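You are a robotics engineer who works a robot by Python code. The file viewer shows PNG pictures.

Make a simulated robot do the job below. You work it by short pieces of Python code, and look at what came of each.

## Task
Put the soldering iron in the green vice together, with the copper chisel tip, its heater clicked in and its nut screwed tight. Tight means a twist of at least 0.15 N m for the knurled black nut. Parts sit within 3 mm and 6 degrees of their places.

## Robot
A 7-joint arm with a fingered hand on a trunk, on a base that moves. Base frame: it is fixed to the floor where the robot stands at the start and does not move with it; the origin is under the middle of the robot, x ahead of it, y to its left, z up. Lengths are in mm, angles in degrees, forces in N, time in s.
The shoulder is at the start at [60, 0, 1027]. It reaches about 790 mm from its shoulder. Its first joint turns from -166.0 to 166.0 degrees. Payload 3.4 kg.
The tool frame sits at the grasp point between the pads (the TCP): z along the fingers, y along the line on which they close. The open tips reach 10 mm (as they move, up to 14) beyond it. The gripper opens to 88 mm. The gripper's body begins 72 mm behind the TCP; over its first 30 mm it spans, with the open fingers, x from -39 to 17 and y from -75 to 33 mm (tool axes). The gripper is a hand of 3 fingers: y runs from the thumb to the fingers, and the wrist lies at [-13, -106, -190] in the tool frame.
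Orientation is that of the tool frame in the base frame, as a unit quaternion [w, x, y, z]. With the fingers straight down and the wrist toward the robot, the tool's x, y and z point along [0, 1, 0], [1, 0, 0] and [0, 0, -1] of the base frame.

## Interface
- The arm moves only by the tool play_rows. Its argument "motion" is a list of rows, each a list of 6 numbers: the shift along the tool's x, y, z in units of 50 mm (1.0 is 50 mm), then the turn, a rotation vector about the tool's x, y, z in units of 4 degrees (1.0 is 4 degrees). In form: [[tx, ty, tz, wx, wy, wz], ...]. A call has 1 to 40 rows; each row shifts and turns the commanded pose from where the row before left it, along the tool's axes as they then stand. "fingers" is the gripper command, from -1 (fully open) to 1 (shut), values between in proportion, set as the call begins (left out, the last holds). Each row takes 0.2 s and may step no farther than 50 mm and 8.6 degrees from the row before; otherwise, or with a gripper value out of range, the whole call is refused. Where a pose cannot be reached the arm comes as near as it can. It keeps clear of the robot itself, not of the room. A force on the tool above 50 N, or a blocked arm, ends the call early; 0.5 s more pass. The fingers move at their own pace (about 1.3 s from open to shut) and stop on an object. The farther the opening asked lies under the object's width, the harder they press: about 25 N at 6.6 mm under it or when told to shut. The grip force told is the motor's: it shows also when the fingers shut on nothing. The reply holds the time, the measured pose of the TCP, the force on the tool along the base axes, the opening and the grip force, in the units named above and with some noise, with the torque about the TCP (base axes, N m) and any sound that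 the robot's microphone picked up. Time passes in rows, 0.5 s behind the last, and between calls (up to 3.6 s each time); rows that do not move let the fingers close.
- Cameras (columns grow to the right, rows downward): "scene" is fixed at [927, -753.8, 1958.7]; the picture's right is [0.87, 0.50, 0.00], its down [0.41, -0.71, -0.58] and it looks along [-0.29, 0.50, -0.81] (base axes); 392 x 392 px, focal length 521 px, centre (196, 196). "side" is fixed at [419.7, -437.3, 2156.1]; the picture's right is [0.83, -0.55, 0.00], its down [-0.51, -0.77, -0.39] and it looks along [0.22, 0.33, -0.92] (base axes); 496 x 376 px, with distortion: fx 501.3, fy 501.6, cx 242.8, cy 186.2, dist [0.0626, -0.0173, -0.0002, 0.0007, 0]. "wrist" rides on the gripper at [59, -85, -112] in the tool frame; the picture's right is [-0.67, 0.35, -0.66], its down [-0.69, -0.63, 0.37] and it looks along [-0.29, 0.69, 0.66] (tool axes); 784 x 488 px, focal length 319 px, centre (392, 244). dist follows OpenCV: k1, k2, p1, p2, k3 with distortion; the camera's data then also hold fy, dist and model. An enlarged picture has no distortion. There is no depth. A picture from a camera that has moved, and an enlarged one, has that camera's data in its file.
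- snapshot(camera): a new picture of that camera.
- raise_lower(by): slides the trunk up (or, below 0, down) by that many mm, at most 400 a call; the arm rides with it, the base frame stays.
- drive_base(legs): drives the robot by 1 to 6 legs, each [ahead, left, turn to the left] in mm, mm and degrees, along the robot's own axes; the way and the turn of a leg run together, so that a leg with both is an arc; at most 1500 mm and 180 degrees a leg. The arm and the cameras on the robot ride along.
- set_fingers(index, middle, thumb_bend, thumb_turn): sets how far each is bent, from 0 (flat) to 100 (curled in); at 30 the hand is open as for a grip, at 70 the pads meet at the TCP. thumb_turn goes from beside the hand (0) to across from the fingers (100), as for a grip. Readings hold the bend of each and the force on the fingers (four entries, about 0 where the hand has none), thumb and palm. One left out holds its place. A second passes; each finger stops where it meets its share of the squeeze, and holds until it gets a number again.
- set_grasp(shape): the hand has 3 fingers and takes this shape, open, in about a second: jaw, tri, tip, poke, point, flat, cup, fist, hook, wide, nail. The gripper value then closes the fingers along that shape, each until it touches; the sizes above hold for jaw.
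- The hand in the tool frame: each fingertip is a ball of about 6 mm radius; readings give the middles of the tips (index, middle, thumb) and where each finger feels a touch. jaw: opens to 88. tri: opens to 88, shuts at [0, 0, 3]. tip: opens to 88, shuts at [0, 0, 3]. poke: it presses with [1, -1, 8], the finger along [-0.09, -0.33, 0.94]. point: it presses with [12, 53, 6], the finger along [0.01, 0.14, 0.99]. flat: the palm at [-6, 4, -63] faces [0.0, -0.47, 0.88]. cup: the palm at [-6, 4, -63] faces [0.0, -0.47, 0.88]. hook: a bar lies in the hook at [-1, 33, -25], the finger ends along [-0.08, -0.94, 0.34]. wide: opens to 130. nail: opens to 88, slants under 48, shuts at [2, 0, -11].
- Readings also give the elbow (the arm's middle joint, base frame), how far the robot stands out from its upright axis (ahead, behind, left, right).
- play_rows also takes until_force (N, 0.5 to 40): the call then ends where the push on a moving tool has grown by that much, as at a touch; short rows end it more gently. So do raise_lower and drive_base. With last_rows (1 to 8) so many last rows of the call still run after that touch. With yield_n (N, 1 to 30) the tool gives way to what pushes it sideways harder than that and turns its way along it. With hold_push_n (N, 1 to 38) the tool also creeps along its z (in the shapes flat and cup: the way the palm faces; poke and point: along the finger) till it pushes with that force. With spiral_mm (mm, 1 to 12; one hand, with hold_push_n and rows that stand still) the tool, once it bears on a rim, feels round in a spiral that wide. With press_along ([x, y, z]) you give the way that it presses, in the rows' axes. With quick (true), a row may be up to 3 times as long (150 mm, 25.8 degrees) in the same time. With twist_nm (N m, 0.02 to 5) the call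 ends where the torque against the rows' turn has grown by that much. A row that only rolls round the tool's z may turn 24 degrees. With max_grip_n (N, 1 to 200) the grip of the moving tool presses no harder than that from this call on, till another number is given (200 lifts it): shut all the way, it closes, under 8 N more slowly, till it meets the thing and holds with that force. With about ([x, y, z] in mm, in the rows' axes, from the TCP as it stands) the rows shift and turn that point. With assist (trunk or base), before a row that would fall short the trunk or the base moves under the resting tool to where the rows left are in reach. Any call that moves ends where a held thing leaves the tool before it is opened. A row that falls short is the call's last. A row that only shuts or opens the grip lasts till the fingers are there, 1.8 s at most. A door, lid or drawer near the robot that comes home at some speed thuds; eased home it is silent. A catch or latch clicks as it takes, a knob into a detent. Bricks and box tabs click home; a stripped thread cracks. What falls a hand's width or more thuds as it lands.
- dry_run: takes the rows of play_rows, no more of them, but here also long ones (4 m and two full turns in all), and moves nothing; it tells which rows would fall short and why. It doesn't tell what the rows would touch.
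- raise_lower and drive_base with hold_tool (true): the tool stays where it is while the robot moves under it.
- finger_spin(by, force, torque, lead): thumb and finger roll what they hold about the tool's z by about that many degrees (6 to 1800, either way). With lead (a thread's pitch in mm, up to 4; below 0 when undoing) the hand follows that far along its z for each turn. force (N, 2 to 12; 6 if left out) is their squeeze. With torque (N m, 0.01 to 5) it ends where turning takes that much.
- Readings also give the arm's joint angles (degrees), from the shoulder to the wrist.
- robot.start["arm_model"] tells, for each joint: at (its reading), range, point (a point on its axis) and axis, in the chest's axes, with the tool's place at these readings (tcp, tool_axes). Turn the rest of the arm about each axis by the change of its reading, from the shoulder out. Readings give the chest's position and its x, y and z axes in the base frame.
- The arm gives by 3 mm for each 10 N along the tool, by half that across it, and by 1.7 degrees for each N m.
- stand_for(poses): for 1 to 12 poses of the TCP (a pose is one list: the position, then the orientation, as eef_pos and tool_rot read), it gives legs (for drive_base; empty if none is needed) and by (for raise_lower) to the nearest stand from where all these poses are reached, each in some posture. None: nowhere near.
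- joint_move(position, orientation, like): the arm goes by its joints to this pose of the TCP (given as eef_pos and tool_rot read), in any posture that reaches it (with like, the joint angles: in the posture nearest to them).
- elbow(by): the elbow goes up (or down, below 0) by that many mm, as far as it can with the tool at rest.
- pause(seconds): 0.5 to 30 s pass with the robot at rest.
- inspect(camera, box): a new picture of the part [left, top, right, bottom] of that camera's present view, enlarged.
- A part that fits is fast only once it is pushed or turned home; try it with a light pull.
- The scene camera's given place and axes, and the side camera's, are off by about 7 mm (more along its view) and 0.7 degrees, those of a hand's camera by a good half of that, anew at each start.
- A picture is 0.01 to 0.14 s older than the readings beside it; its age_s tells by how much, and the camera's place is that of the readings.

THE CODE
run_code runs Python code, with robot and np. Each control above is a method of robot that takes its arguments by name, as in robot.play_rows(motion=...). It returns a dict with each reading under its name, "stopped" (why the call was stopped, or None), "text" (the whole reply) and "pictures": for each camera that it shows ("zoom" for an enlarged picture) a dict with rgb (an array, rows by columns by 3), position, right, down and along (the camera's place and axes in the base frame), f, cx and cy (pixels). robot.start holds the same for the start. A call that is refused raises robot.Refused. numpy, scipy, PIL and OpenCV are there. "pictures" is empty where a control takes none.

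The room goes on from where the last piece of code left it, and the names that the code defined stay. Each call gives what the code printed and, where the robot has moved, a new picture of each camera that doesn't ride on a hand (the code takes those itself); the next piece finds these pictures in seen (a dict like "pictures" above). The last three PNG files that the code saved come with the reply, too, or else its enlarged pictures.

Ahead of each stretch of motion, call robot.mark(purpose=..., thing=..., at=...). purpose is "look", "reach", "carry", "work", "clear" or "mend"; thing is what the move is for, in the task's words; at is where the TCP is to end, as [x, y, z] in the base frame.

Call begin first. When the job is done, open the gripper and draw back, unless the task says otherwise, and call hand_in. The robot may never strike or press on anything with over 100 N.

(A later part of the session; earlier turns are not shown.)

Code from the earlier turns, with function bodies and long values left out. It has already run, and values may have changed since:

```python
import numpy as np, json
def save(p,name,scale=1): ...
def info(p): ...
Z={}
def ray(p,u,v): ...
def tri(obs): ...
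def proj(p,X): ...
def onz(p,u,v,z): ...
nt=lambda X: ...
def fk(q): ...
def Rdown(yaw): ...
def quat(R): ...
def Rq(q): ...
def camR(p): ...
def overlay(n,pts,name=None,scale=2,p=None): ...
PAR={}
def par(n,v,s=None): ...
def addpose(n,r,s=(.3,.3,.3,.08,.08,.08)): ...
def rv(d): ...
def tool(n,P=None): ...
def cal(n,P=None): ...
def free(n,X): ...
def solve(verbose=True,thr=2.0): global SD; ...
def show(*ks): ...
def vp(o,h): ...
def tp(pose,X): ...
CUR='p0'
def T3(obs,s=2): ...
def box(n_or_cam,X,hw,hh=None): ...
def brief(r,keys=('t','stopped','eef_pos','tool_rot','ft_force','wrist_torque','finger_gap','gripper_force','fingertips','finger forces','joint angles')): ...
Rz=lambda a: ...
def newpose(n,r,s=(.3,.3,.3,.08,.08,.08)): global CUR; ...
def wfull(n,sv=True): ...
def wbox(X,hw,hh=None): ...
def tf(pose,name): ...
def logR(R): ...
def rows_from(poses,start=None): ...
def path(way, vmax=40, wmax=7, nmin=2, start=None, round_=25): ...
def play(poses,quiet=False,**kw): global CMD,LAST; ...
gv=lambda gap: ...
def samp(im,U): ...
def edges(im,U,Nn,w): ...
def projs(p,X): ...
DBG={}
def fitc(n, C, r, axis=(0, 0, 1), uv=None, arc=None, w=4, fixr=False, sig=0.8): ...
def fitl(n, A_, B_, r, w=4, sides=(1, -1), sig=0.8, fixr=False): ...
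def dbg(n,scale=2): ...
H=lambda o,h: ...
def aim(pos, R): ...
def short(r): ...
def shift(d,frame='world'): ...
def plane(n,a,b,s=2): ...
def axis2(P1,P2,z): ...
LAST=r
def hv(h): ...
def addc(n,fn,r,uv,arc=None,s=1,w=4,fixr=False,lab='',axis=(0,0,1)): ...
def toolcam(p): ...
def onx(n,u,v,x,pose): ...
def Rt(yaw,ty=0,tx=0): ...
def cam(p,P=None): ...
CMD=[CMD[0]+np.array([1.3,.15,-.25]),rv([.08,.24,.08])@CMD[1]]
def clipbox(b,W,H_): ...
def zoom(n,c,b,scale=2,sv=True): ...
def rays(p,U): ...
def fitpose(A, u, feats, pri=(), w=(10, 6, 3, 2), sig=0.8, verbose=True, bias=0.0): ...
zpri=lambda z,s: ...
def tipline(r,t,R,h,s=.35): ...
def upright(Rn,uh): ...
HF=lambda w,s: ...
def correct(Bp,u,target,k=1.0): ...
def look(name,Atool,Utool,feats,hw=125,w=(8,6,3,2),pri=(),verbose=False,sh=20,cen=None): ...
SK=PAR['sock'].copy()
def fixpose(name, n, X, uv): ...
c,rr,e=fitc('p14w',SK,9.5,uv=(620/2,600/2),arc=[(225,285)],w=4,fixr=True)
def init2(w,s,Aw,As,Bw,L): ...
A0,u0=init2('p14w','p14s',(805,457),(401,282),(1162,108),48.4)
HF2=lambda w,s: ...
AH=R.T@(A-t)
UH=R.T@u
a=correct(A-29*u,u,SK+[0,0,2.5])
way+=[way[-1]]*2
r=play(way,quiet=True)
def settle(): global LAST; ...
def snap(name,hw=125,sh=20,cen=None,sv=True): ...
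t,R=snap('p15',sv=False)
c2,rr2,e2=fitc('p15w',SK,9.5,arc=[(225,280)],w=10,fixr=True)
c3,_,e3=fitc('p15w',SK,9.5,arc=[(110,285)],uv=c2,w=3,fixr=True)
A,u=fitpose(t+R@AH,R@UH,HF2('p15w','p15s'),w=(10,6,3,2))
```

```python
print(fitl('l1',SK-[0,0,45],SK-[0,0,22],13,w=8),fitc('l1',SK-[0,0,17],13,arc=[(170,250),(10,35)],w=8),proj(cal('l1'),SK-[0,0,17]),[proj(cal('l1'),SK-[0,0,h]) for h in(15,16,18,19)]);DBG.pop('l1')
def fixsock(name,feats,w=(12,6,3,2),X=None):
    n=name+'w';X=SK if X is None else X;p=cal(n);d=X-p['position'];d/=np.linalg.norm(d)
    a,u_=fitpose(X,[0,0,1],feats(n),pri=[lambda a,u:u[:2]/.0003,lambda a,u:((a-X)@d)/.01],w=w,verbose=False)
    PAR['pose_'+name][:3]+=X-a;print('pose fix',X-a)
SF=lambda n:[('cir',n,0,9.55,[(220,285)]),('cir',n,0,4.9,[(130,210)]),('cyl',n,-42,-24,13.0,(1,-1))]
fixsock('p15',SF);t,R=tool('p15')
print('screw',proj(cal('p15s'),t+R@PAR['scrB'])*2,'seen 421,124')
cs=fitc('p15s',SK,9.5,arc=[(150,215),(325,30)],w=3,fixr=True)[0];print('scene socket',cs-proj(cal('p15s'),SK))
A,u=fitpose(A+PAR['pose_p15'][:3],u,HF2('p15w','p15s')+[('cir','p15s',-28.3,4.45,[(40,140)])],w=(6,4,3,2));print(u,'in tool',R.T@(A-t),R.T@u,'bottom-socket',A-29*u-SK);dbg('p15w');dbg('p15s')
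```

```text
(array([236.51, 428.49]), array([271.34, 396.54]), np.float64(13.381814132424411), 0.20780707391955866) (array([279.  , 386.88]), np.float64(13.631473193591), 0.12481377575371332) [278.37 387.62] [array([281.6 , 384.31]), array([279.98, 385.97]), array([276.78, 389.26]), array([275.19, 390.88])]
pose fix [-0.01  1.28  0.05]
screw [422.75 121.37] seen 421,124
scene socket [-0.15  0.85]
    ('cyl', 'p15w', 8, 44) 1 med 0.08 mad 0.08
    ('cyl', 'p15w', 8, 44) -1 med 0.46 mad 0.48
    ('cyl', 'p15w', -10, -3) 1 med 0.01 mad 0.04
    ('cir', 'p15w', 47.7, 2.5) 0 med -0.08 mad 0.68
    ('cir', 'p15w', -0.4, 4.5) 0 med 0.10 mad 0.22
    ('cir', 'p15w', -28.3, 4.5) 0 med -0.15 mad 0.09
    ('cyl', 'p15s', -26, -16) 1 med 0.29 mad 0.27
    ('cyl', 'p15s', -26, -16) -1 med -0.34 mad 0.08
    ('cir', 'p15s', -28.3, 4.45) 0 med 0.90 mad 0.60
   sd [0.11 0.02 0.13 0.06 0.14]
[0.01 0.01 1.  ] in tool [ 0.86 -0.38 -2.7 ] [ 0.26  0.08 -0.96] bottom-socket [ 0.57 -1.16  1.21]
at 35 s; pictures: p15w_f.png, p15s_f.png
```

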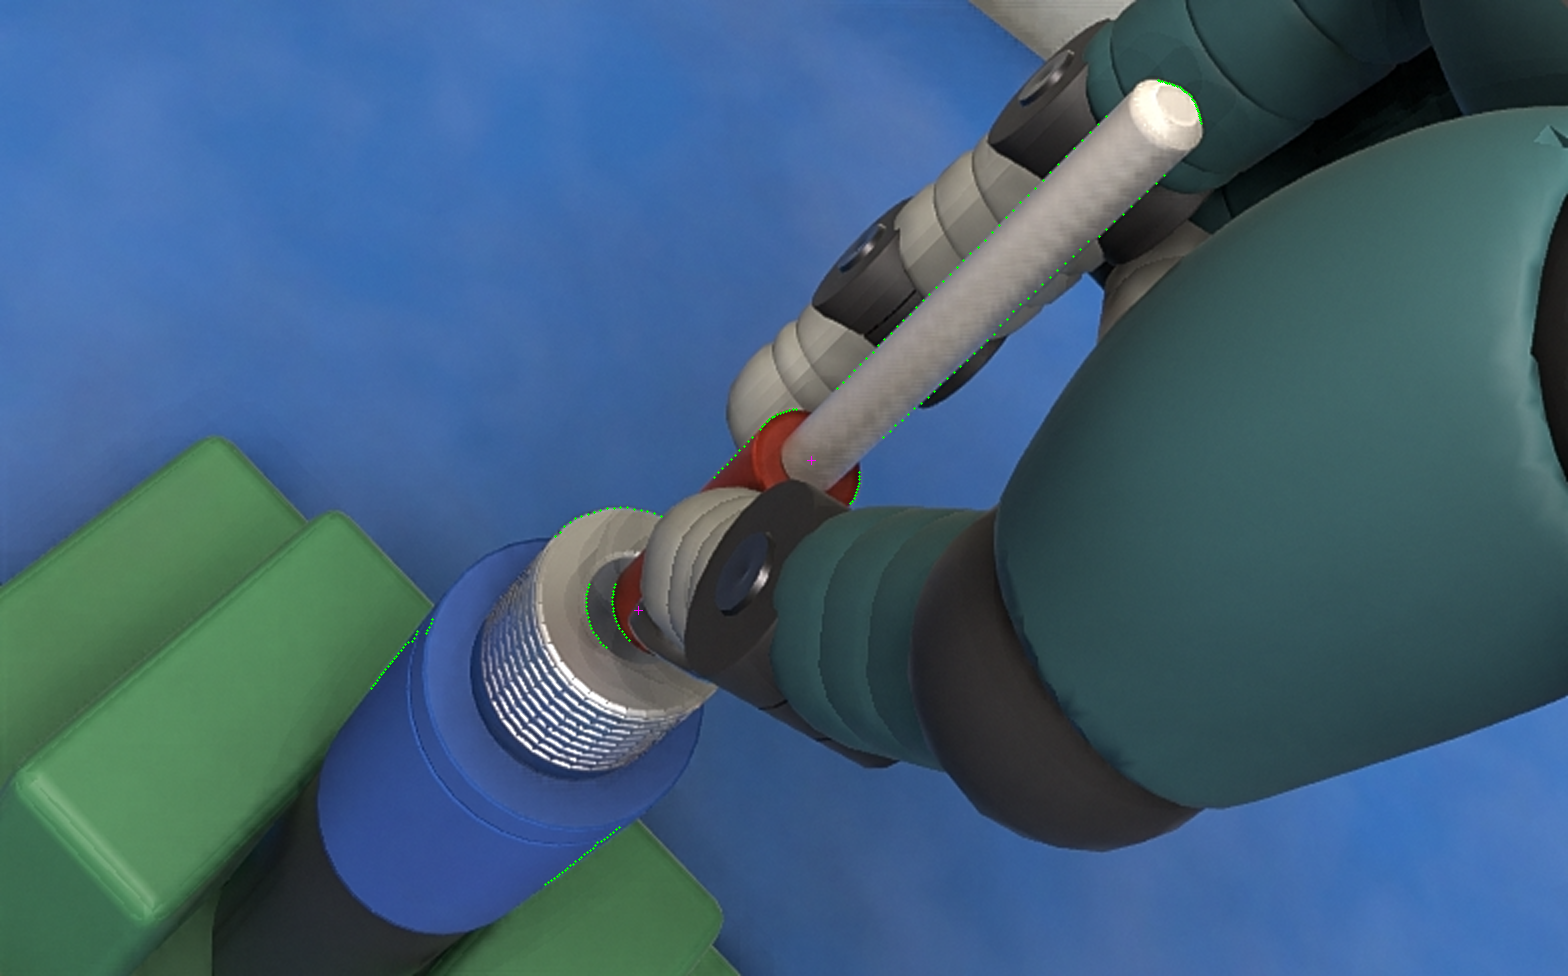

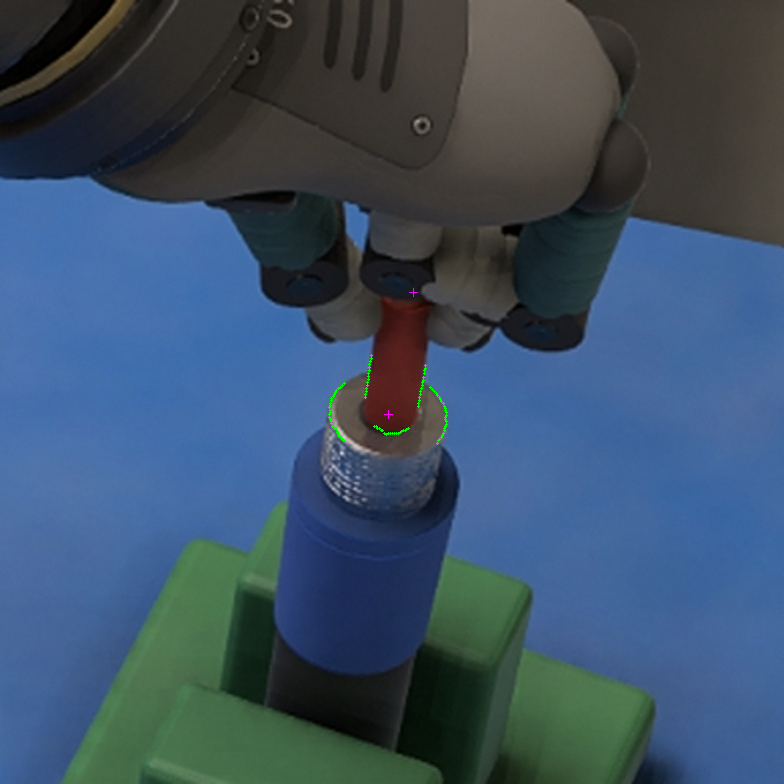

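```python
AH=R.T@(A-t);UH=R.T@u
p0=CMD[0].copy();Rc=CMD[1];d=np.array([-.6,1.4,0])
way=[(p0+d*k,Rc) for k in(.4,.8,1,1)]+[(p0+d+[0,0,-z],Rc) for z in(.7,1.5,2.5,3.5,4.8,6,7)]
r=play(way,quiet=True,until_force=2.5);short(r)
t,R=snap('p16',sv=False)
SF=lambda n:[('cir',n,0,9.55,[(220,270)]),('cyl',n,-42,-24,13.4,(1,-1)),('cir',n,-17,13.55,[(190,250)])]
fixsock('p16',SF);t,R=tool('p16')
HF3=lambda w,s:[('cyl',w,8,44,2.5,(1,-1)),('cyl',w,-10,-3,4.5,(1,)),('cir',w,47.7,2.5,[(250,20)]),('cir',w,-.4,4.5,[(215,260),(10,45)]),('cyl',s,-20,-14,4.45,(1,-1))]
A,u=fitpose(t+R@AH,R@UH,HF3('p16w','p16s'),w=(10,6,3,2));print(u,'in tool',R.T@(A-t),R.T@u,'bottom-socket',A-29*u-SK);dbg('p16w');dbg('p16s')
```

```text
err to aim [ 1.01 -0.1   2.23] [-0.08 -0.31 -0.18]
t=37.8; eef_pos=[641.9, 169.2, 936.9]; ft_force=[0.3, 0.1, -0.1]; wrist_torque=[0.02, 0.0, 0.01]; finger_gap=4.3; gripper_force=7.8; fingertips=[[1.9, 6.0, 3.8], [-6.7, -1.5, -48.9], [-0.3, -9.4, 1.8]]; finger forces=[7.2, 0.0, 0.1, 0.0, 7.4, 0.0]; bend=[69.0, 100.0, 67.0, 100.0] | stopped: stopped in row 10: the force on the tool changed by as much as was asked; the commanded pose now lies on the row's line, as far along as the tool got
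   > touch: [[0.3, 2.2, 2.0], -, [-0.9, -6.1, 2.1]]
   > stopped in row 10: the force on the tool changed by as much as was asked; the commanded pose now lies on the row's line, as far along as the tool got
pose fix [-0.51  1.34 -0.29]
    ('cyl', 'p16w', 8, 44) 1 med 0.26 mad 0.17
    ('cyl', 'p16w', 8, 44) -1 med 0.51 mad 0.41
    ('cyl', 'p16w', -10, -3) 1 med -0.28 mad 0.19
    ('cir', 'p16w', 47.7, 2.5) 0 med 0.10 mad 0.62
    ('cir', 'p16w', -0.4, 4.5) 0 med -0.19 mad 0.13
    ('cyl', 'p16s', -20, -14) 1 med -0.20 mad 0.35
    ('cyl', 'p16s', -20, -14) -1 med 0.10 mad 0.43
   sd [0.17 0.03 0.27 0.09 0.3 ]
[-0.02 -0.01  1.  ] in tool [ 0.98 -0.62 -3.28] [ 0.26  0.05 -0.96] bottom-socket [ 0.15  0.18 -0.74]
at 38 s; pictures: scene, side, p16w_f.png, p16s_f.png
```

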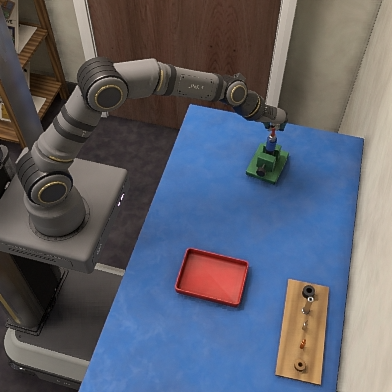

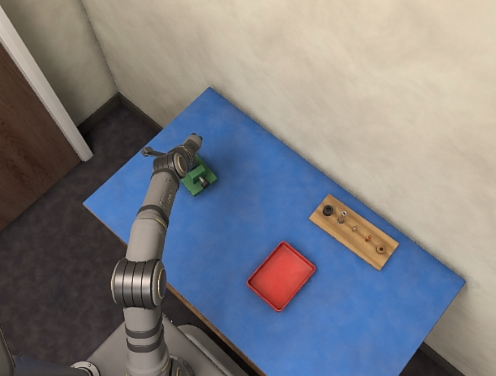

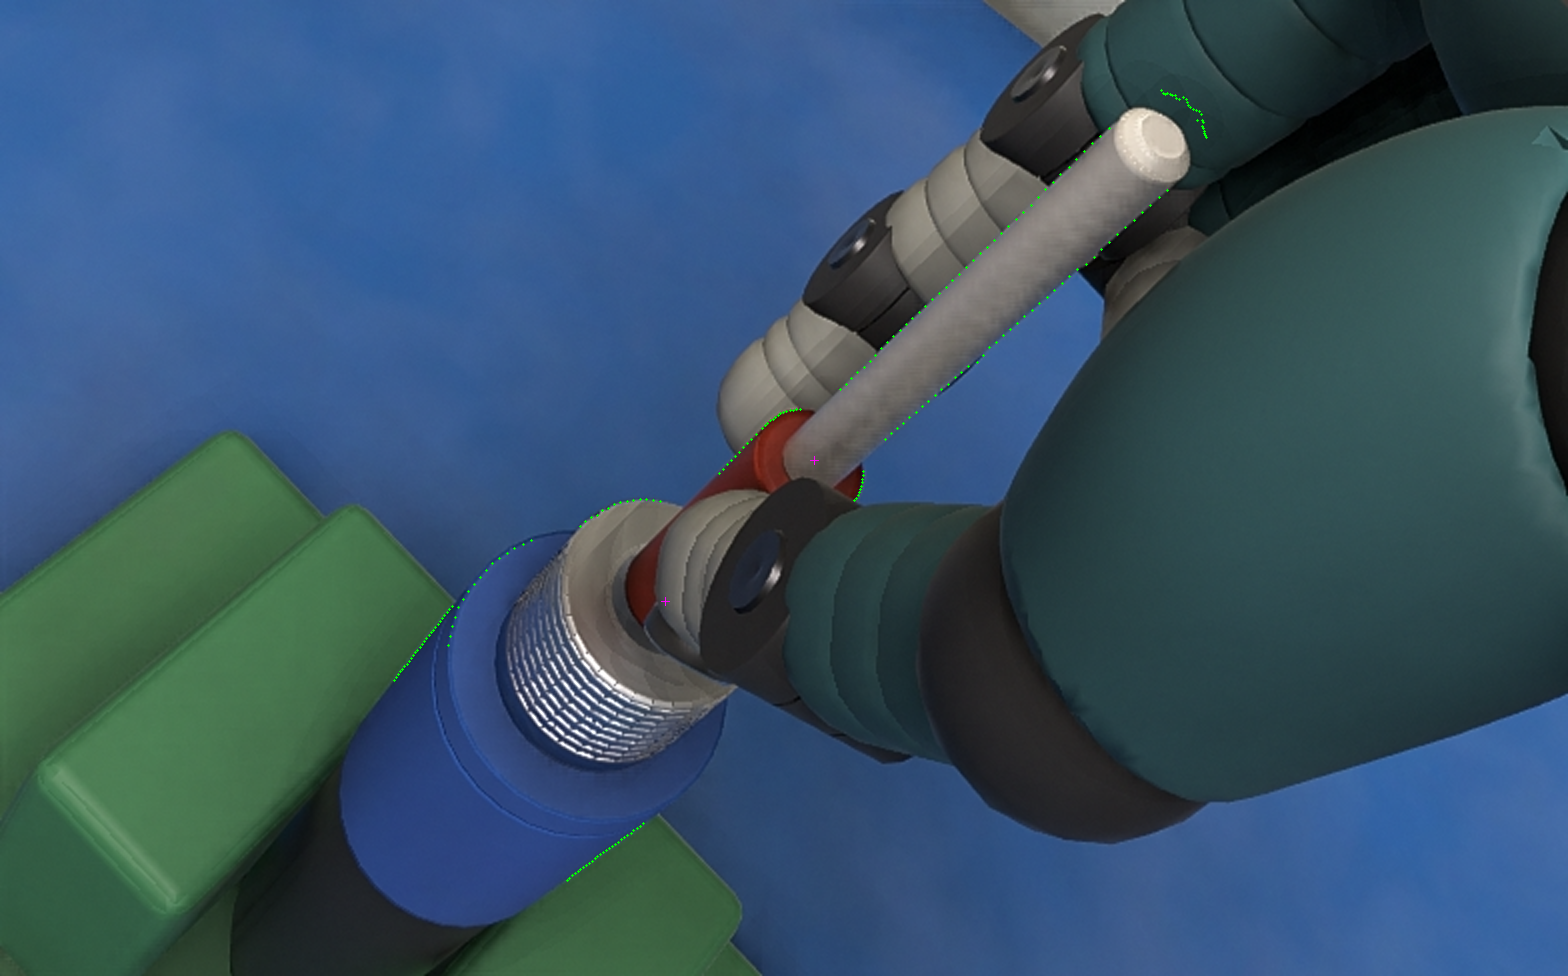

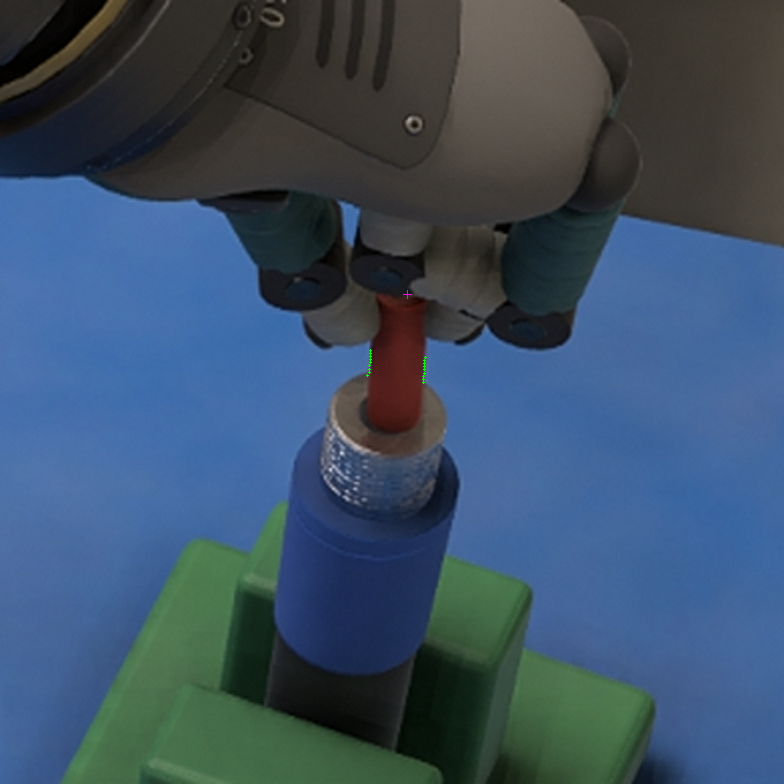

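```python
A0,u0=init2('p16w','p16s',(814,461),(404,296),(1155,140),48.4);print(A0,u0)
A,u=fitpose(A0,u0,HF2('p16w','p16s')[:4]+[('cir','p16w',-28.3,4.5,[(150,215)]),('cyl','p16s',-27,-14,4.45,(1,-1))],w=(5,4,3,2));print(u,'in tool',R.T@(A-t),R.T@u,'bottom-socket',A-29*u-SK)
dbg('p16w');dbg('p16s')
zoom('m1','wrist',wbox(SK,45),scale=1);zoom('m2','scene',box('scene',SK+[0,0,5],10))
```

```text
[640.29 170.12 939.92] [-0.08 -0.    1.  ]
    ('cyl', 'p16w', 8, 44) 1 med -0.01 mad 0.17
    ('cyl', 'p16w', 8, 44) -1 med -0.03 mad 0.31
    ('cyl', 'p16w', -10, -3) 1 med -0.31 mad 0.07
    ('cir', 'p16w', 47.7, 2.5) 0 med -0.05 mad 0.24
    ('cir', 'p16w', -0.4, 4.5) 0 med -0.10 mad 0.13
    ('cir', 'p16w', -28.3, 4.5) 0 med -0.08 mad 0.13
    ('cyl', 'p16s', -27, -14) 1 med -0.01 mad 0.22
    ('cyl', 'p16s', -27, -14) -1 med -0.02 mad 0.22
   sd [0.11 0.02 0.15 0.05 0.14]
[-0.07 -0.01  1.  ] in tool [ 1.41 -1.37 -3.98] [ 0.28 -0.   -0.96] bottom-socket [0.85 0.17 0.06]
at 38 s; pictures: p16s_f.png, m1.png, m2.png
```

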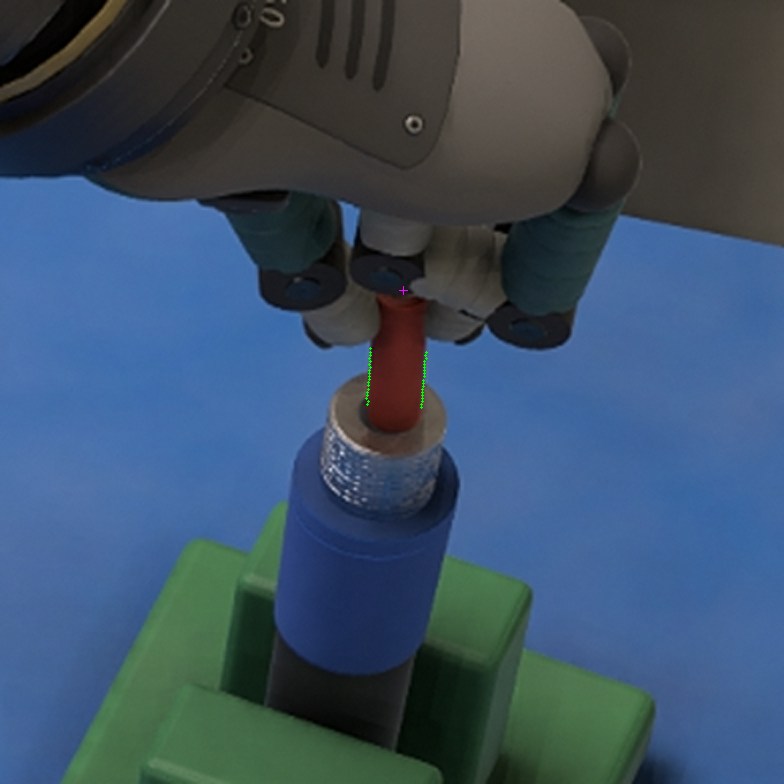

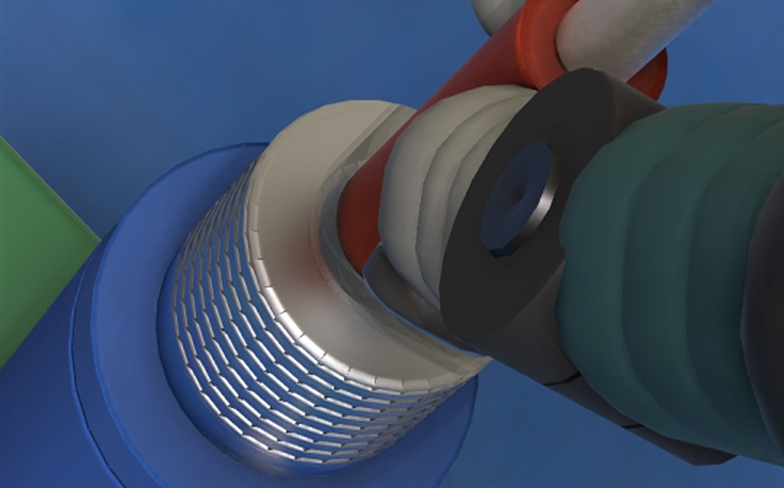

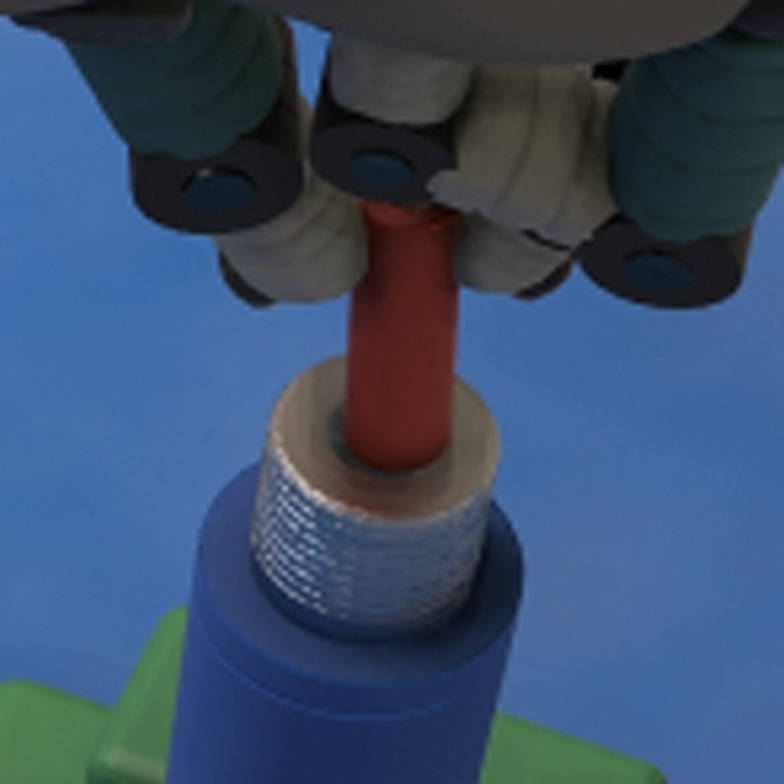

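```python
AH=R.T@(A-t);UH=R.T@u
p0=CMD[0].copy();Rc=CMD[1];d=np.array([-1.25,-.15,0])
way=[(p0+d*k,Rc) for k in(.4,.8,1,1)]+[(p0+d+[0,0,-z],Rc) for z in(.6,1.4,2.4,3.5,4.8,6,7)]
r=play(way,quiet=True,until_force=3);short(r)
t,R=snap('p17',sv=False);fixsock('p17',SF);t,R=tool('p17')
try:
    A,u=fitpose(t+R@AH,R@UH,HF3('p17w','p17s'),w=(12,8,3,2),verbose=False);print(u,'in tool',R.T@(A-t),R.T@u,'bottom-socket',A-29*u-SK)
except Exception as e: print(e)
dbg('p17w');zoom('m2','scene',box('scene',SK+[0,0,5],10))
```

```text
err to aim [-1.15 -0.65  0.2 ] [ 0.36 -0.09 -0.08]
t=40.5; eef_pos=[639.5, 168.4, 930.1]; ft_force=[0.7, 0.5, 0.8]; wrist_torque=[0.02, 0.01, -0.01]; finger_gap=4.5; gripper_force=4.1; fingertips=[[1.7, 7.2, 4.3], [-6.5, -3.2, -46.6], [0.6, -10.3, 2.7]]; finger forces=[5.5, 0.0, 0.0, 0.0, 4.3, 0.0]; bend=[68.0, 99.0, 66.0, 100.0] | stopped: None
   > touch: [[0.0, 3.5, 4.6], -, [-0.2, -5.0, 2.0]]
pose fix [0.02 1.37 0.08]
[-0.08 -0.02  1.  ] in tool [ 0.95 -0.43 -2.88] [ 0.27 -0.01 -0.96] bottom-socket [ 0.21 -0.12 -7.46]
at 41 s; pictures: scene, side, p17w_f.png, m2.png
```

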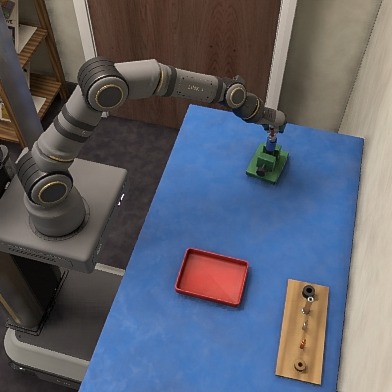

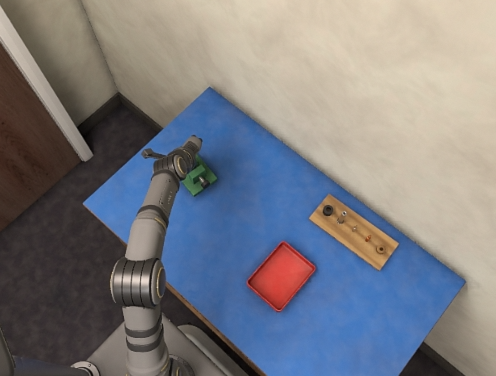

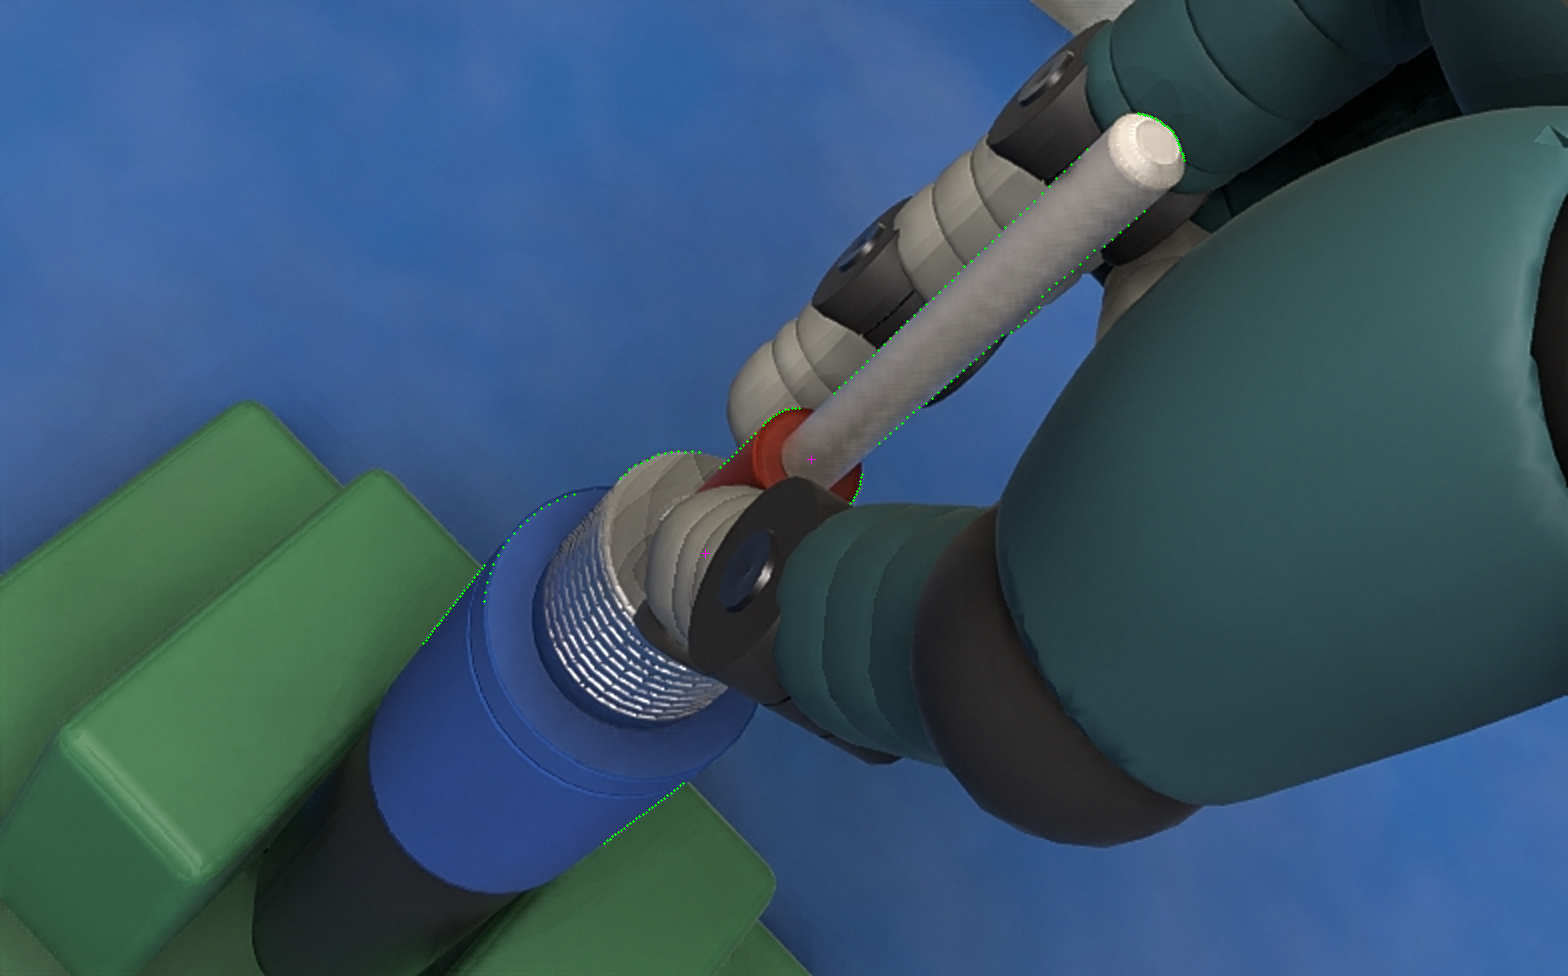

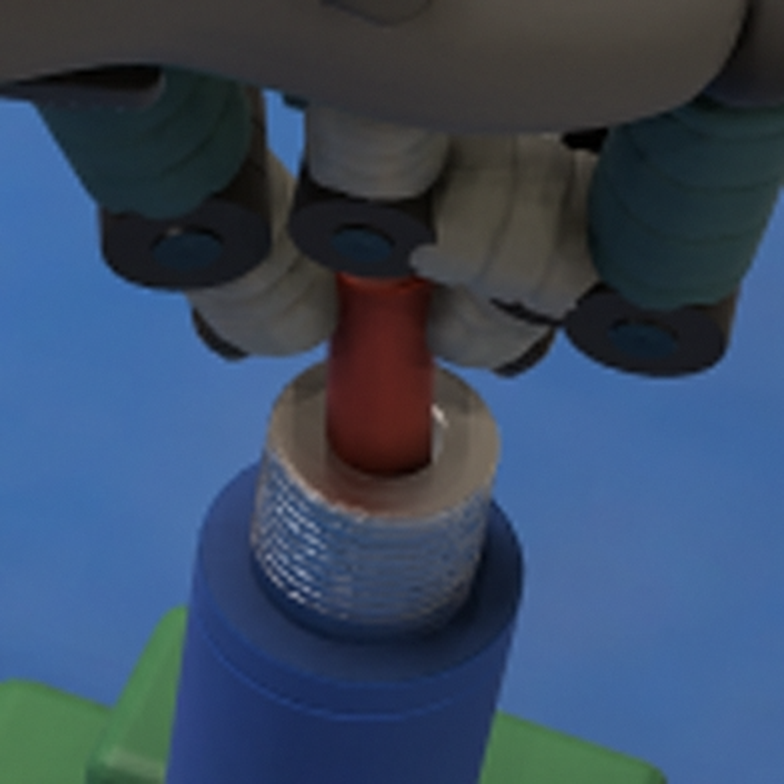

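```python
AH=R.T@(A-t);UH=R.T@u
robot.mark(purpose='work',thing='heater',at=[641,169,920])
p0=CMD[0].copy();Rc=CMD[1];d=np.array([1.5,.5,0])
way=[(p0+d*min(1,(i+1)/3)+[0,0,-z],Rc) for i,z in enumerate((.7,1.8,3,4.2,5.4,6.5,7.5,8.5,9.5,10.5,11.5,12.5,13.5))]
r=play(way,quiet=True,until_force=9);short(r)
t,R=snap('p18',sv=False);fixsock('p18',SF);t,R=tool('p18')
try:
    A,u=fitpose(t+R@AH,np.array([0,0,1.]),HF3('p18w','p18s')[:4],w=(14,8,3,2),pri=[lambda a,u:(a-20*u-SK)[:2]/.1],verbose=False);print(u,'in tool',R.T@(A-t),R.T@u,'bottom-socket',A-29*u-SK)
except Exception as e: print(e)
dbg('p18w');zoom('m2','scene',box('scene',SK+[0,0,5],10))
```

```text
err to aim [0.35 0.55 3.1 ] [ 0.36 -0.09 -0.08]
t=44.0; eef_pos=[642.5, 170.1, 919.5]; ft_force=[-0.2, 0.7, 1.5]; wrist_torque=[-0.02, -0.02, -0.03]; finger_gap=4.0; gripper_force=10.2; fingertips=[[0.6, 6.3, 3.4], [-6.7, -2.0, -49.5], [1.4, -8.8, 1.9]]; finger forces=[11.1, 0.0, 0.1, 0.0, 9.3, 0.0]; bend=[69.0, 100.0, 67.0, 100.0] | stopped: stopped in row 13: the force on the tool changed by as much as was asked; the commanded pose now lies on the row's line, as far along as the tool got
   > touch: [[-1.0, 3.6, 3.8], -, [0.0, -4.9, 3.6]]
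   > stopped in row 13: the force on the tool changed by as much as was asked; the commanded pose now lies on the row's line, as far along as the tool got
pose fix [-0.5   0.89 -0.34]
[-0.01  0.01  1.  ] in tool [ 1.15 -1.05 -4.45] [ 0.27  0.06 -0.96] bottom-socket [  0.13  -0.1  -17.06]
at 44 s; pictures: scene, side, p18w_f.png, m2.png
```

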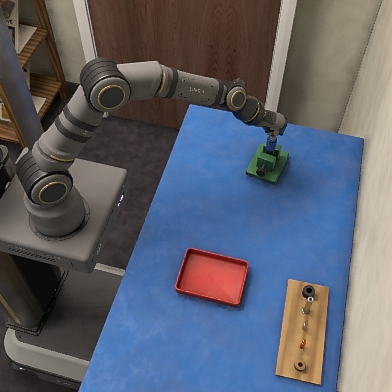

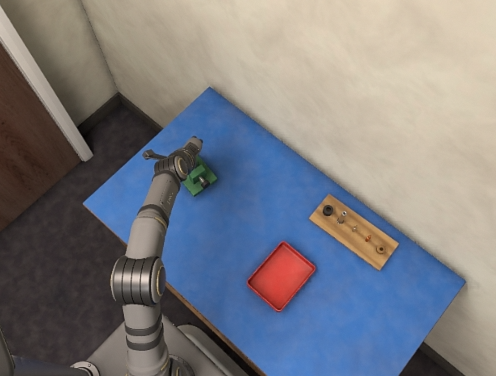

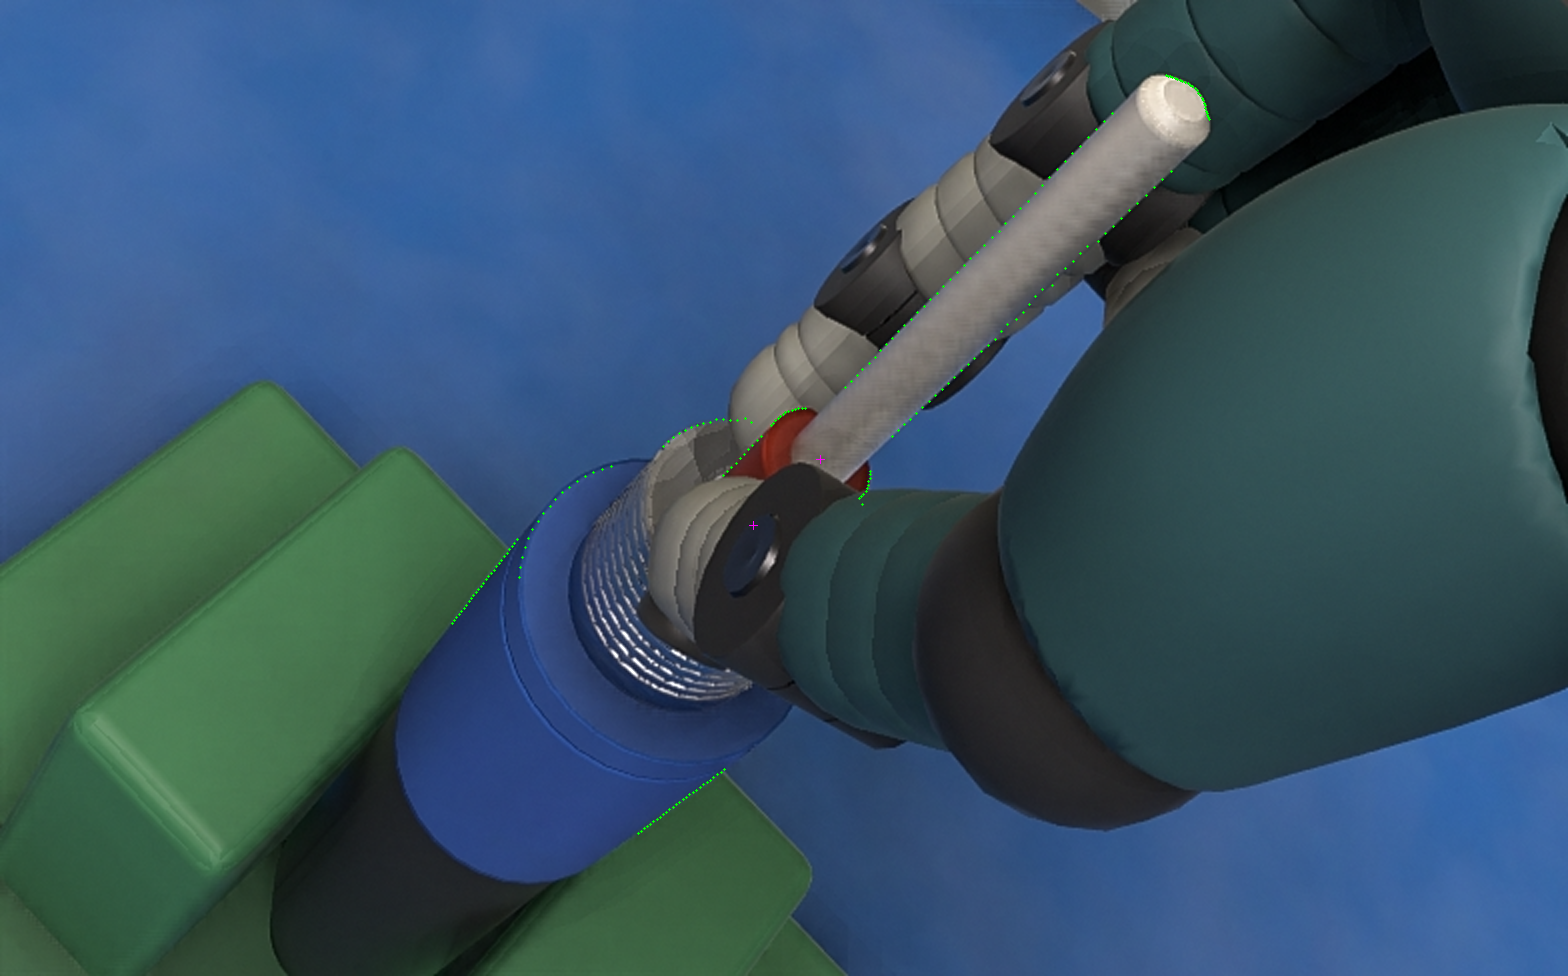

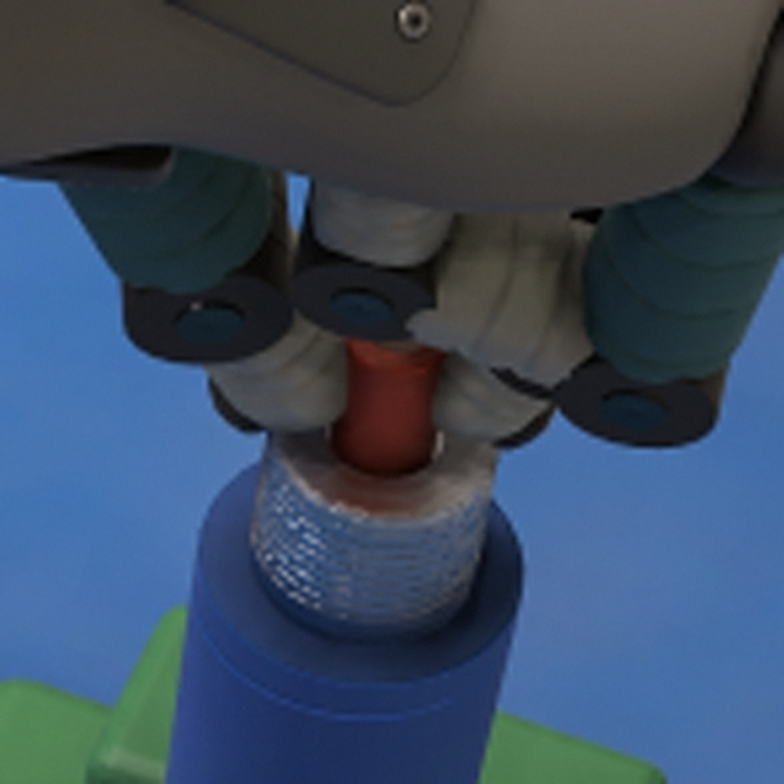

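```python
AH=R.T@(A-t);UH=R.T@u;Atop=A.copy();print('plug top',A)
p0=CMD[0].copy();Rc=CMD[1]
r=play([(p0,Rc)]*2+[(p0+[0,0,z],Rc) for z in(1.5,3.5,5,5)],quiet=True,fingers=gv(17));short(r)
r=play([tuple(CMD)]*2,quiet=True,fingers=1,max_grip_n=20);short(r)
t,R=snap('p19',sv=False);fixsock('p19',SF);t,R=tool('p19')
A,u=fitpose(Atop,np.array([0,0,1.]),HF3('p19w','p19s')[:4],w=(14,8,3,2),pri=[lambda a,u:(a-20*u-SK)[:2]/.1],verbose=False);print(u,'in tool',R.T@(A-t),R.T@u,'bottom-socket',A-29*u-SK)
dbg('p19w');zoom('m2','scene',box('scene',SK+[0,0,5],10))
```

```text
plug top [640.73 170.45 923.67]
  err to aim [-0.3 -0.3 -0.6] [0. 0. 0.]
t=46.2; eef_pos=[642.2, 169.8, 923.9]; ft_force=[-0.4, 0.2, -0.1]; wrist_torque=[-0.01, 0.03, -0.05]; finger_gap=17.5; gripper_force=0.1; fingertips=[[0.5, 14.8, 3.0], [-6.8, -4.1, -40.0], [0.0, -14.7, 1.8]]; finger forces=[0.0, 0.1, 0.1, 0.0, 0.0, 0.1]; bend=[61.0, 93.0, 62.0, 100.0] | stopped: None
  err to aim [-1.5  0.1 -0.4] [-0.2   0.12  0.09]
t=47.9; eef_pos=[641.0, 170.2, 924.1]; ft_force=[-1.6, 3.1, -0.1]; wrist_torque=[-0.01, -0.03, -0.01]; finger_gap=2.6; gripper_force=19.4; fingertips=[[1.8, 5.5, 3.5], [-7.4, -3.0, -48.0], [-0.4, -8.0, 1.7]]; finger forces=[16.4, 0.0, 0.0, 0.1, 15.5, 0.0]; bend=[70.0, 99.0, 67.0, 100.0] | stopped: None
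   > mean force: [-0.61, 1.5, 0.16]
   > touch: [[0.1, 3.5, 2.2], -, [-1.8, -3.9, 1.9]]
pose fix [-0.49  2.21 -0.28]
[0.02 0.05 1.  ] in tool [-3.45 -0.37 -1.28] [ 0.3   0.1  -0.95] bottom-socket [ -0.18  -3.09 -16.57]
at 48 s; pictures: scene, side, p19w_f.png, m2.png
```

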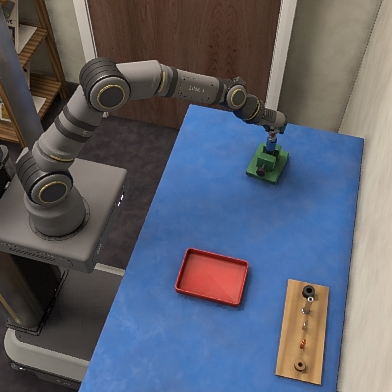

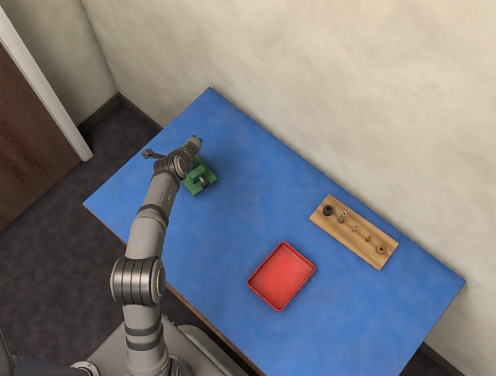

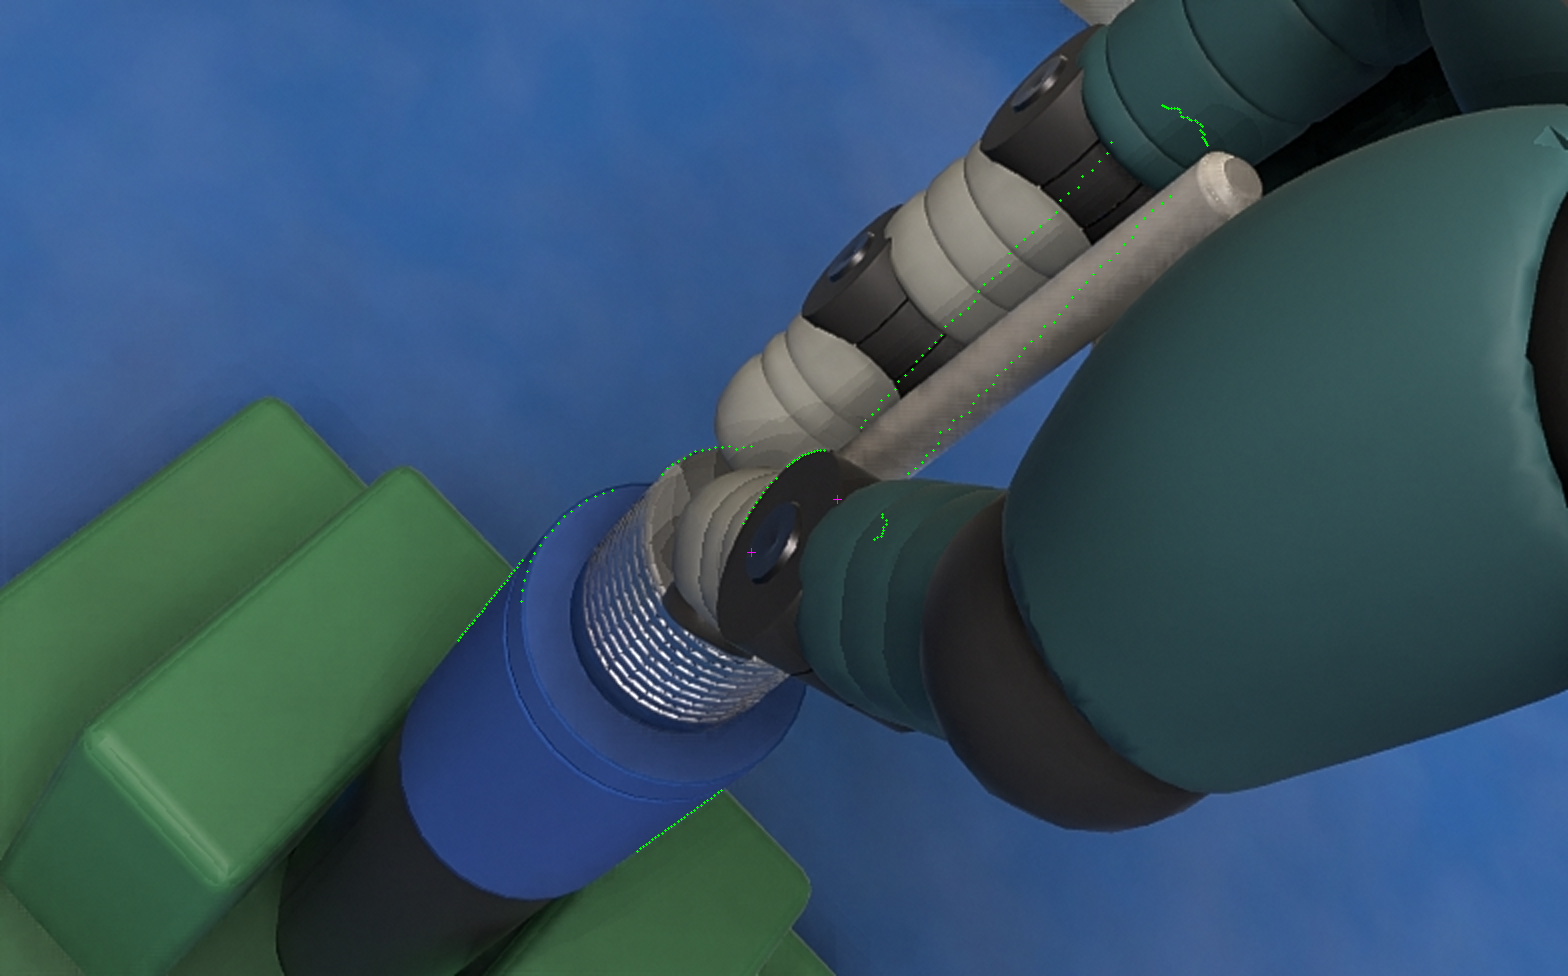

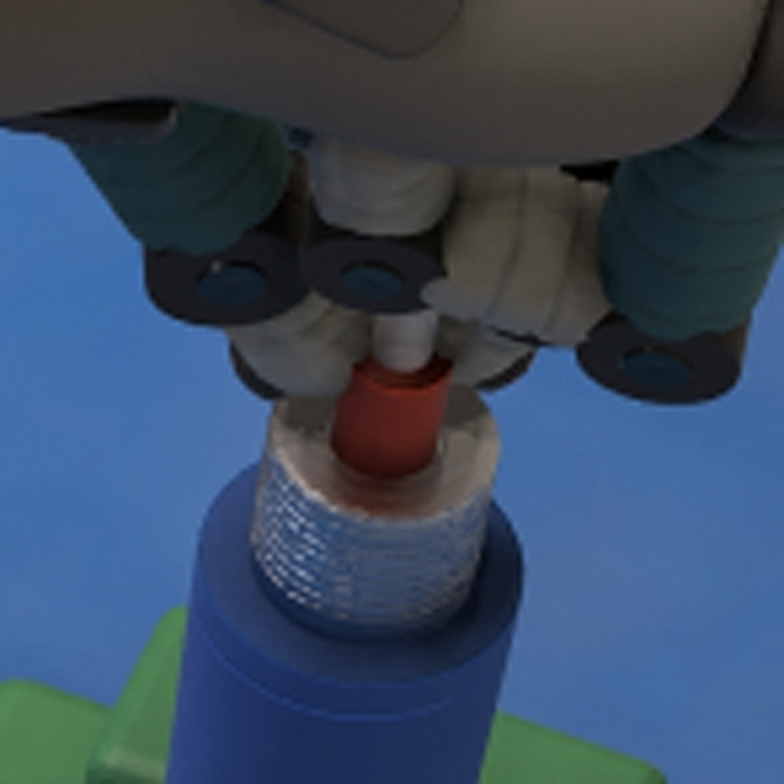

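```python
p0=CMD[0].copy();Rc=CMD[1];d=np.array([0.3,-2.3,8])
r=play([(p0,Rc)]*2+[(p0+d*k,Rc) for k in(.2,.5,.8,1,1)],quiet=True,fingers=gv(17),max_grip_n=7);short(r)
t,R=snap('p20',sv=False);fixsock('p20',SF);t,R=tool('p20')
save(Z['p20w'],'p20w.png',2);zoom('m2','scene',box('scene',SK+[0,0,10],12))
print(proj(cal('p20w'),Atop)*2,proj(cal('p20w'),Atop+[0,0,48.4])*2)
```

```text
err to aim [-0.9 -0.3 -0.3] [-0.09  0.06  0.01]
t=50.3; eef_pos=[641.9, 167.5, 932.2]; ft_force=[-0.5, 1.2, 0.9]; wrist_torque=[0.01, 0.02, 0.0]; finger_gap=18.4; gripper_force=0.0; fingertips=[[0.0, 15.0, 3.2], [-7.2, -4.5, -39.6], [-0.3, -15.0, 2.3]]; finger forces=[0.0, 0.1, 0.0, 0.0, 0.0, 0.1]; bend=[62.0, 93.0, 62.0, 100.0] | stopped: None
pose fix [-1.05  0.81 -0.67]
[736.34 495.46] [1060.08  172.38]
at 50 s; pictures: scene, side, p20w.png, m2.png
```

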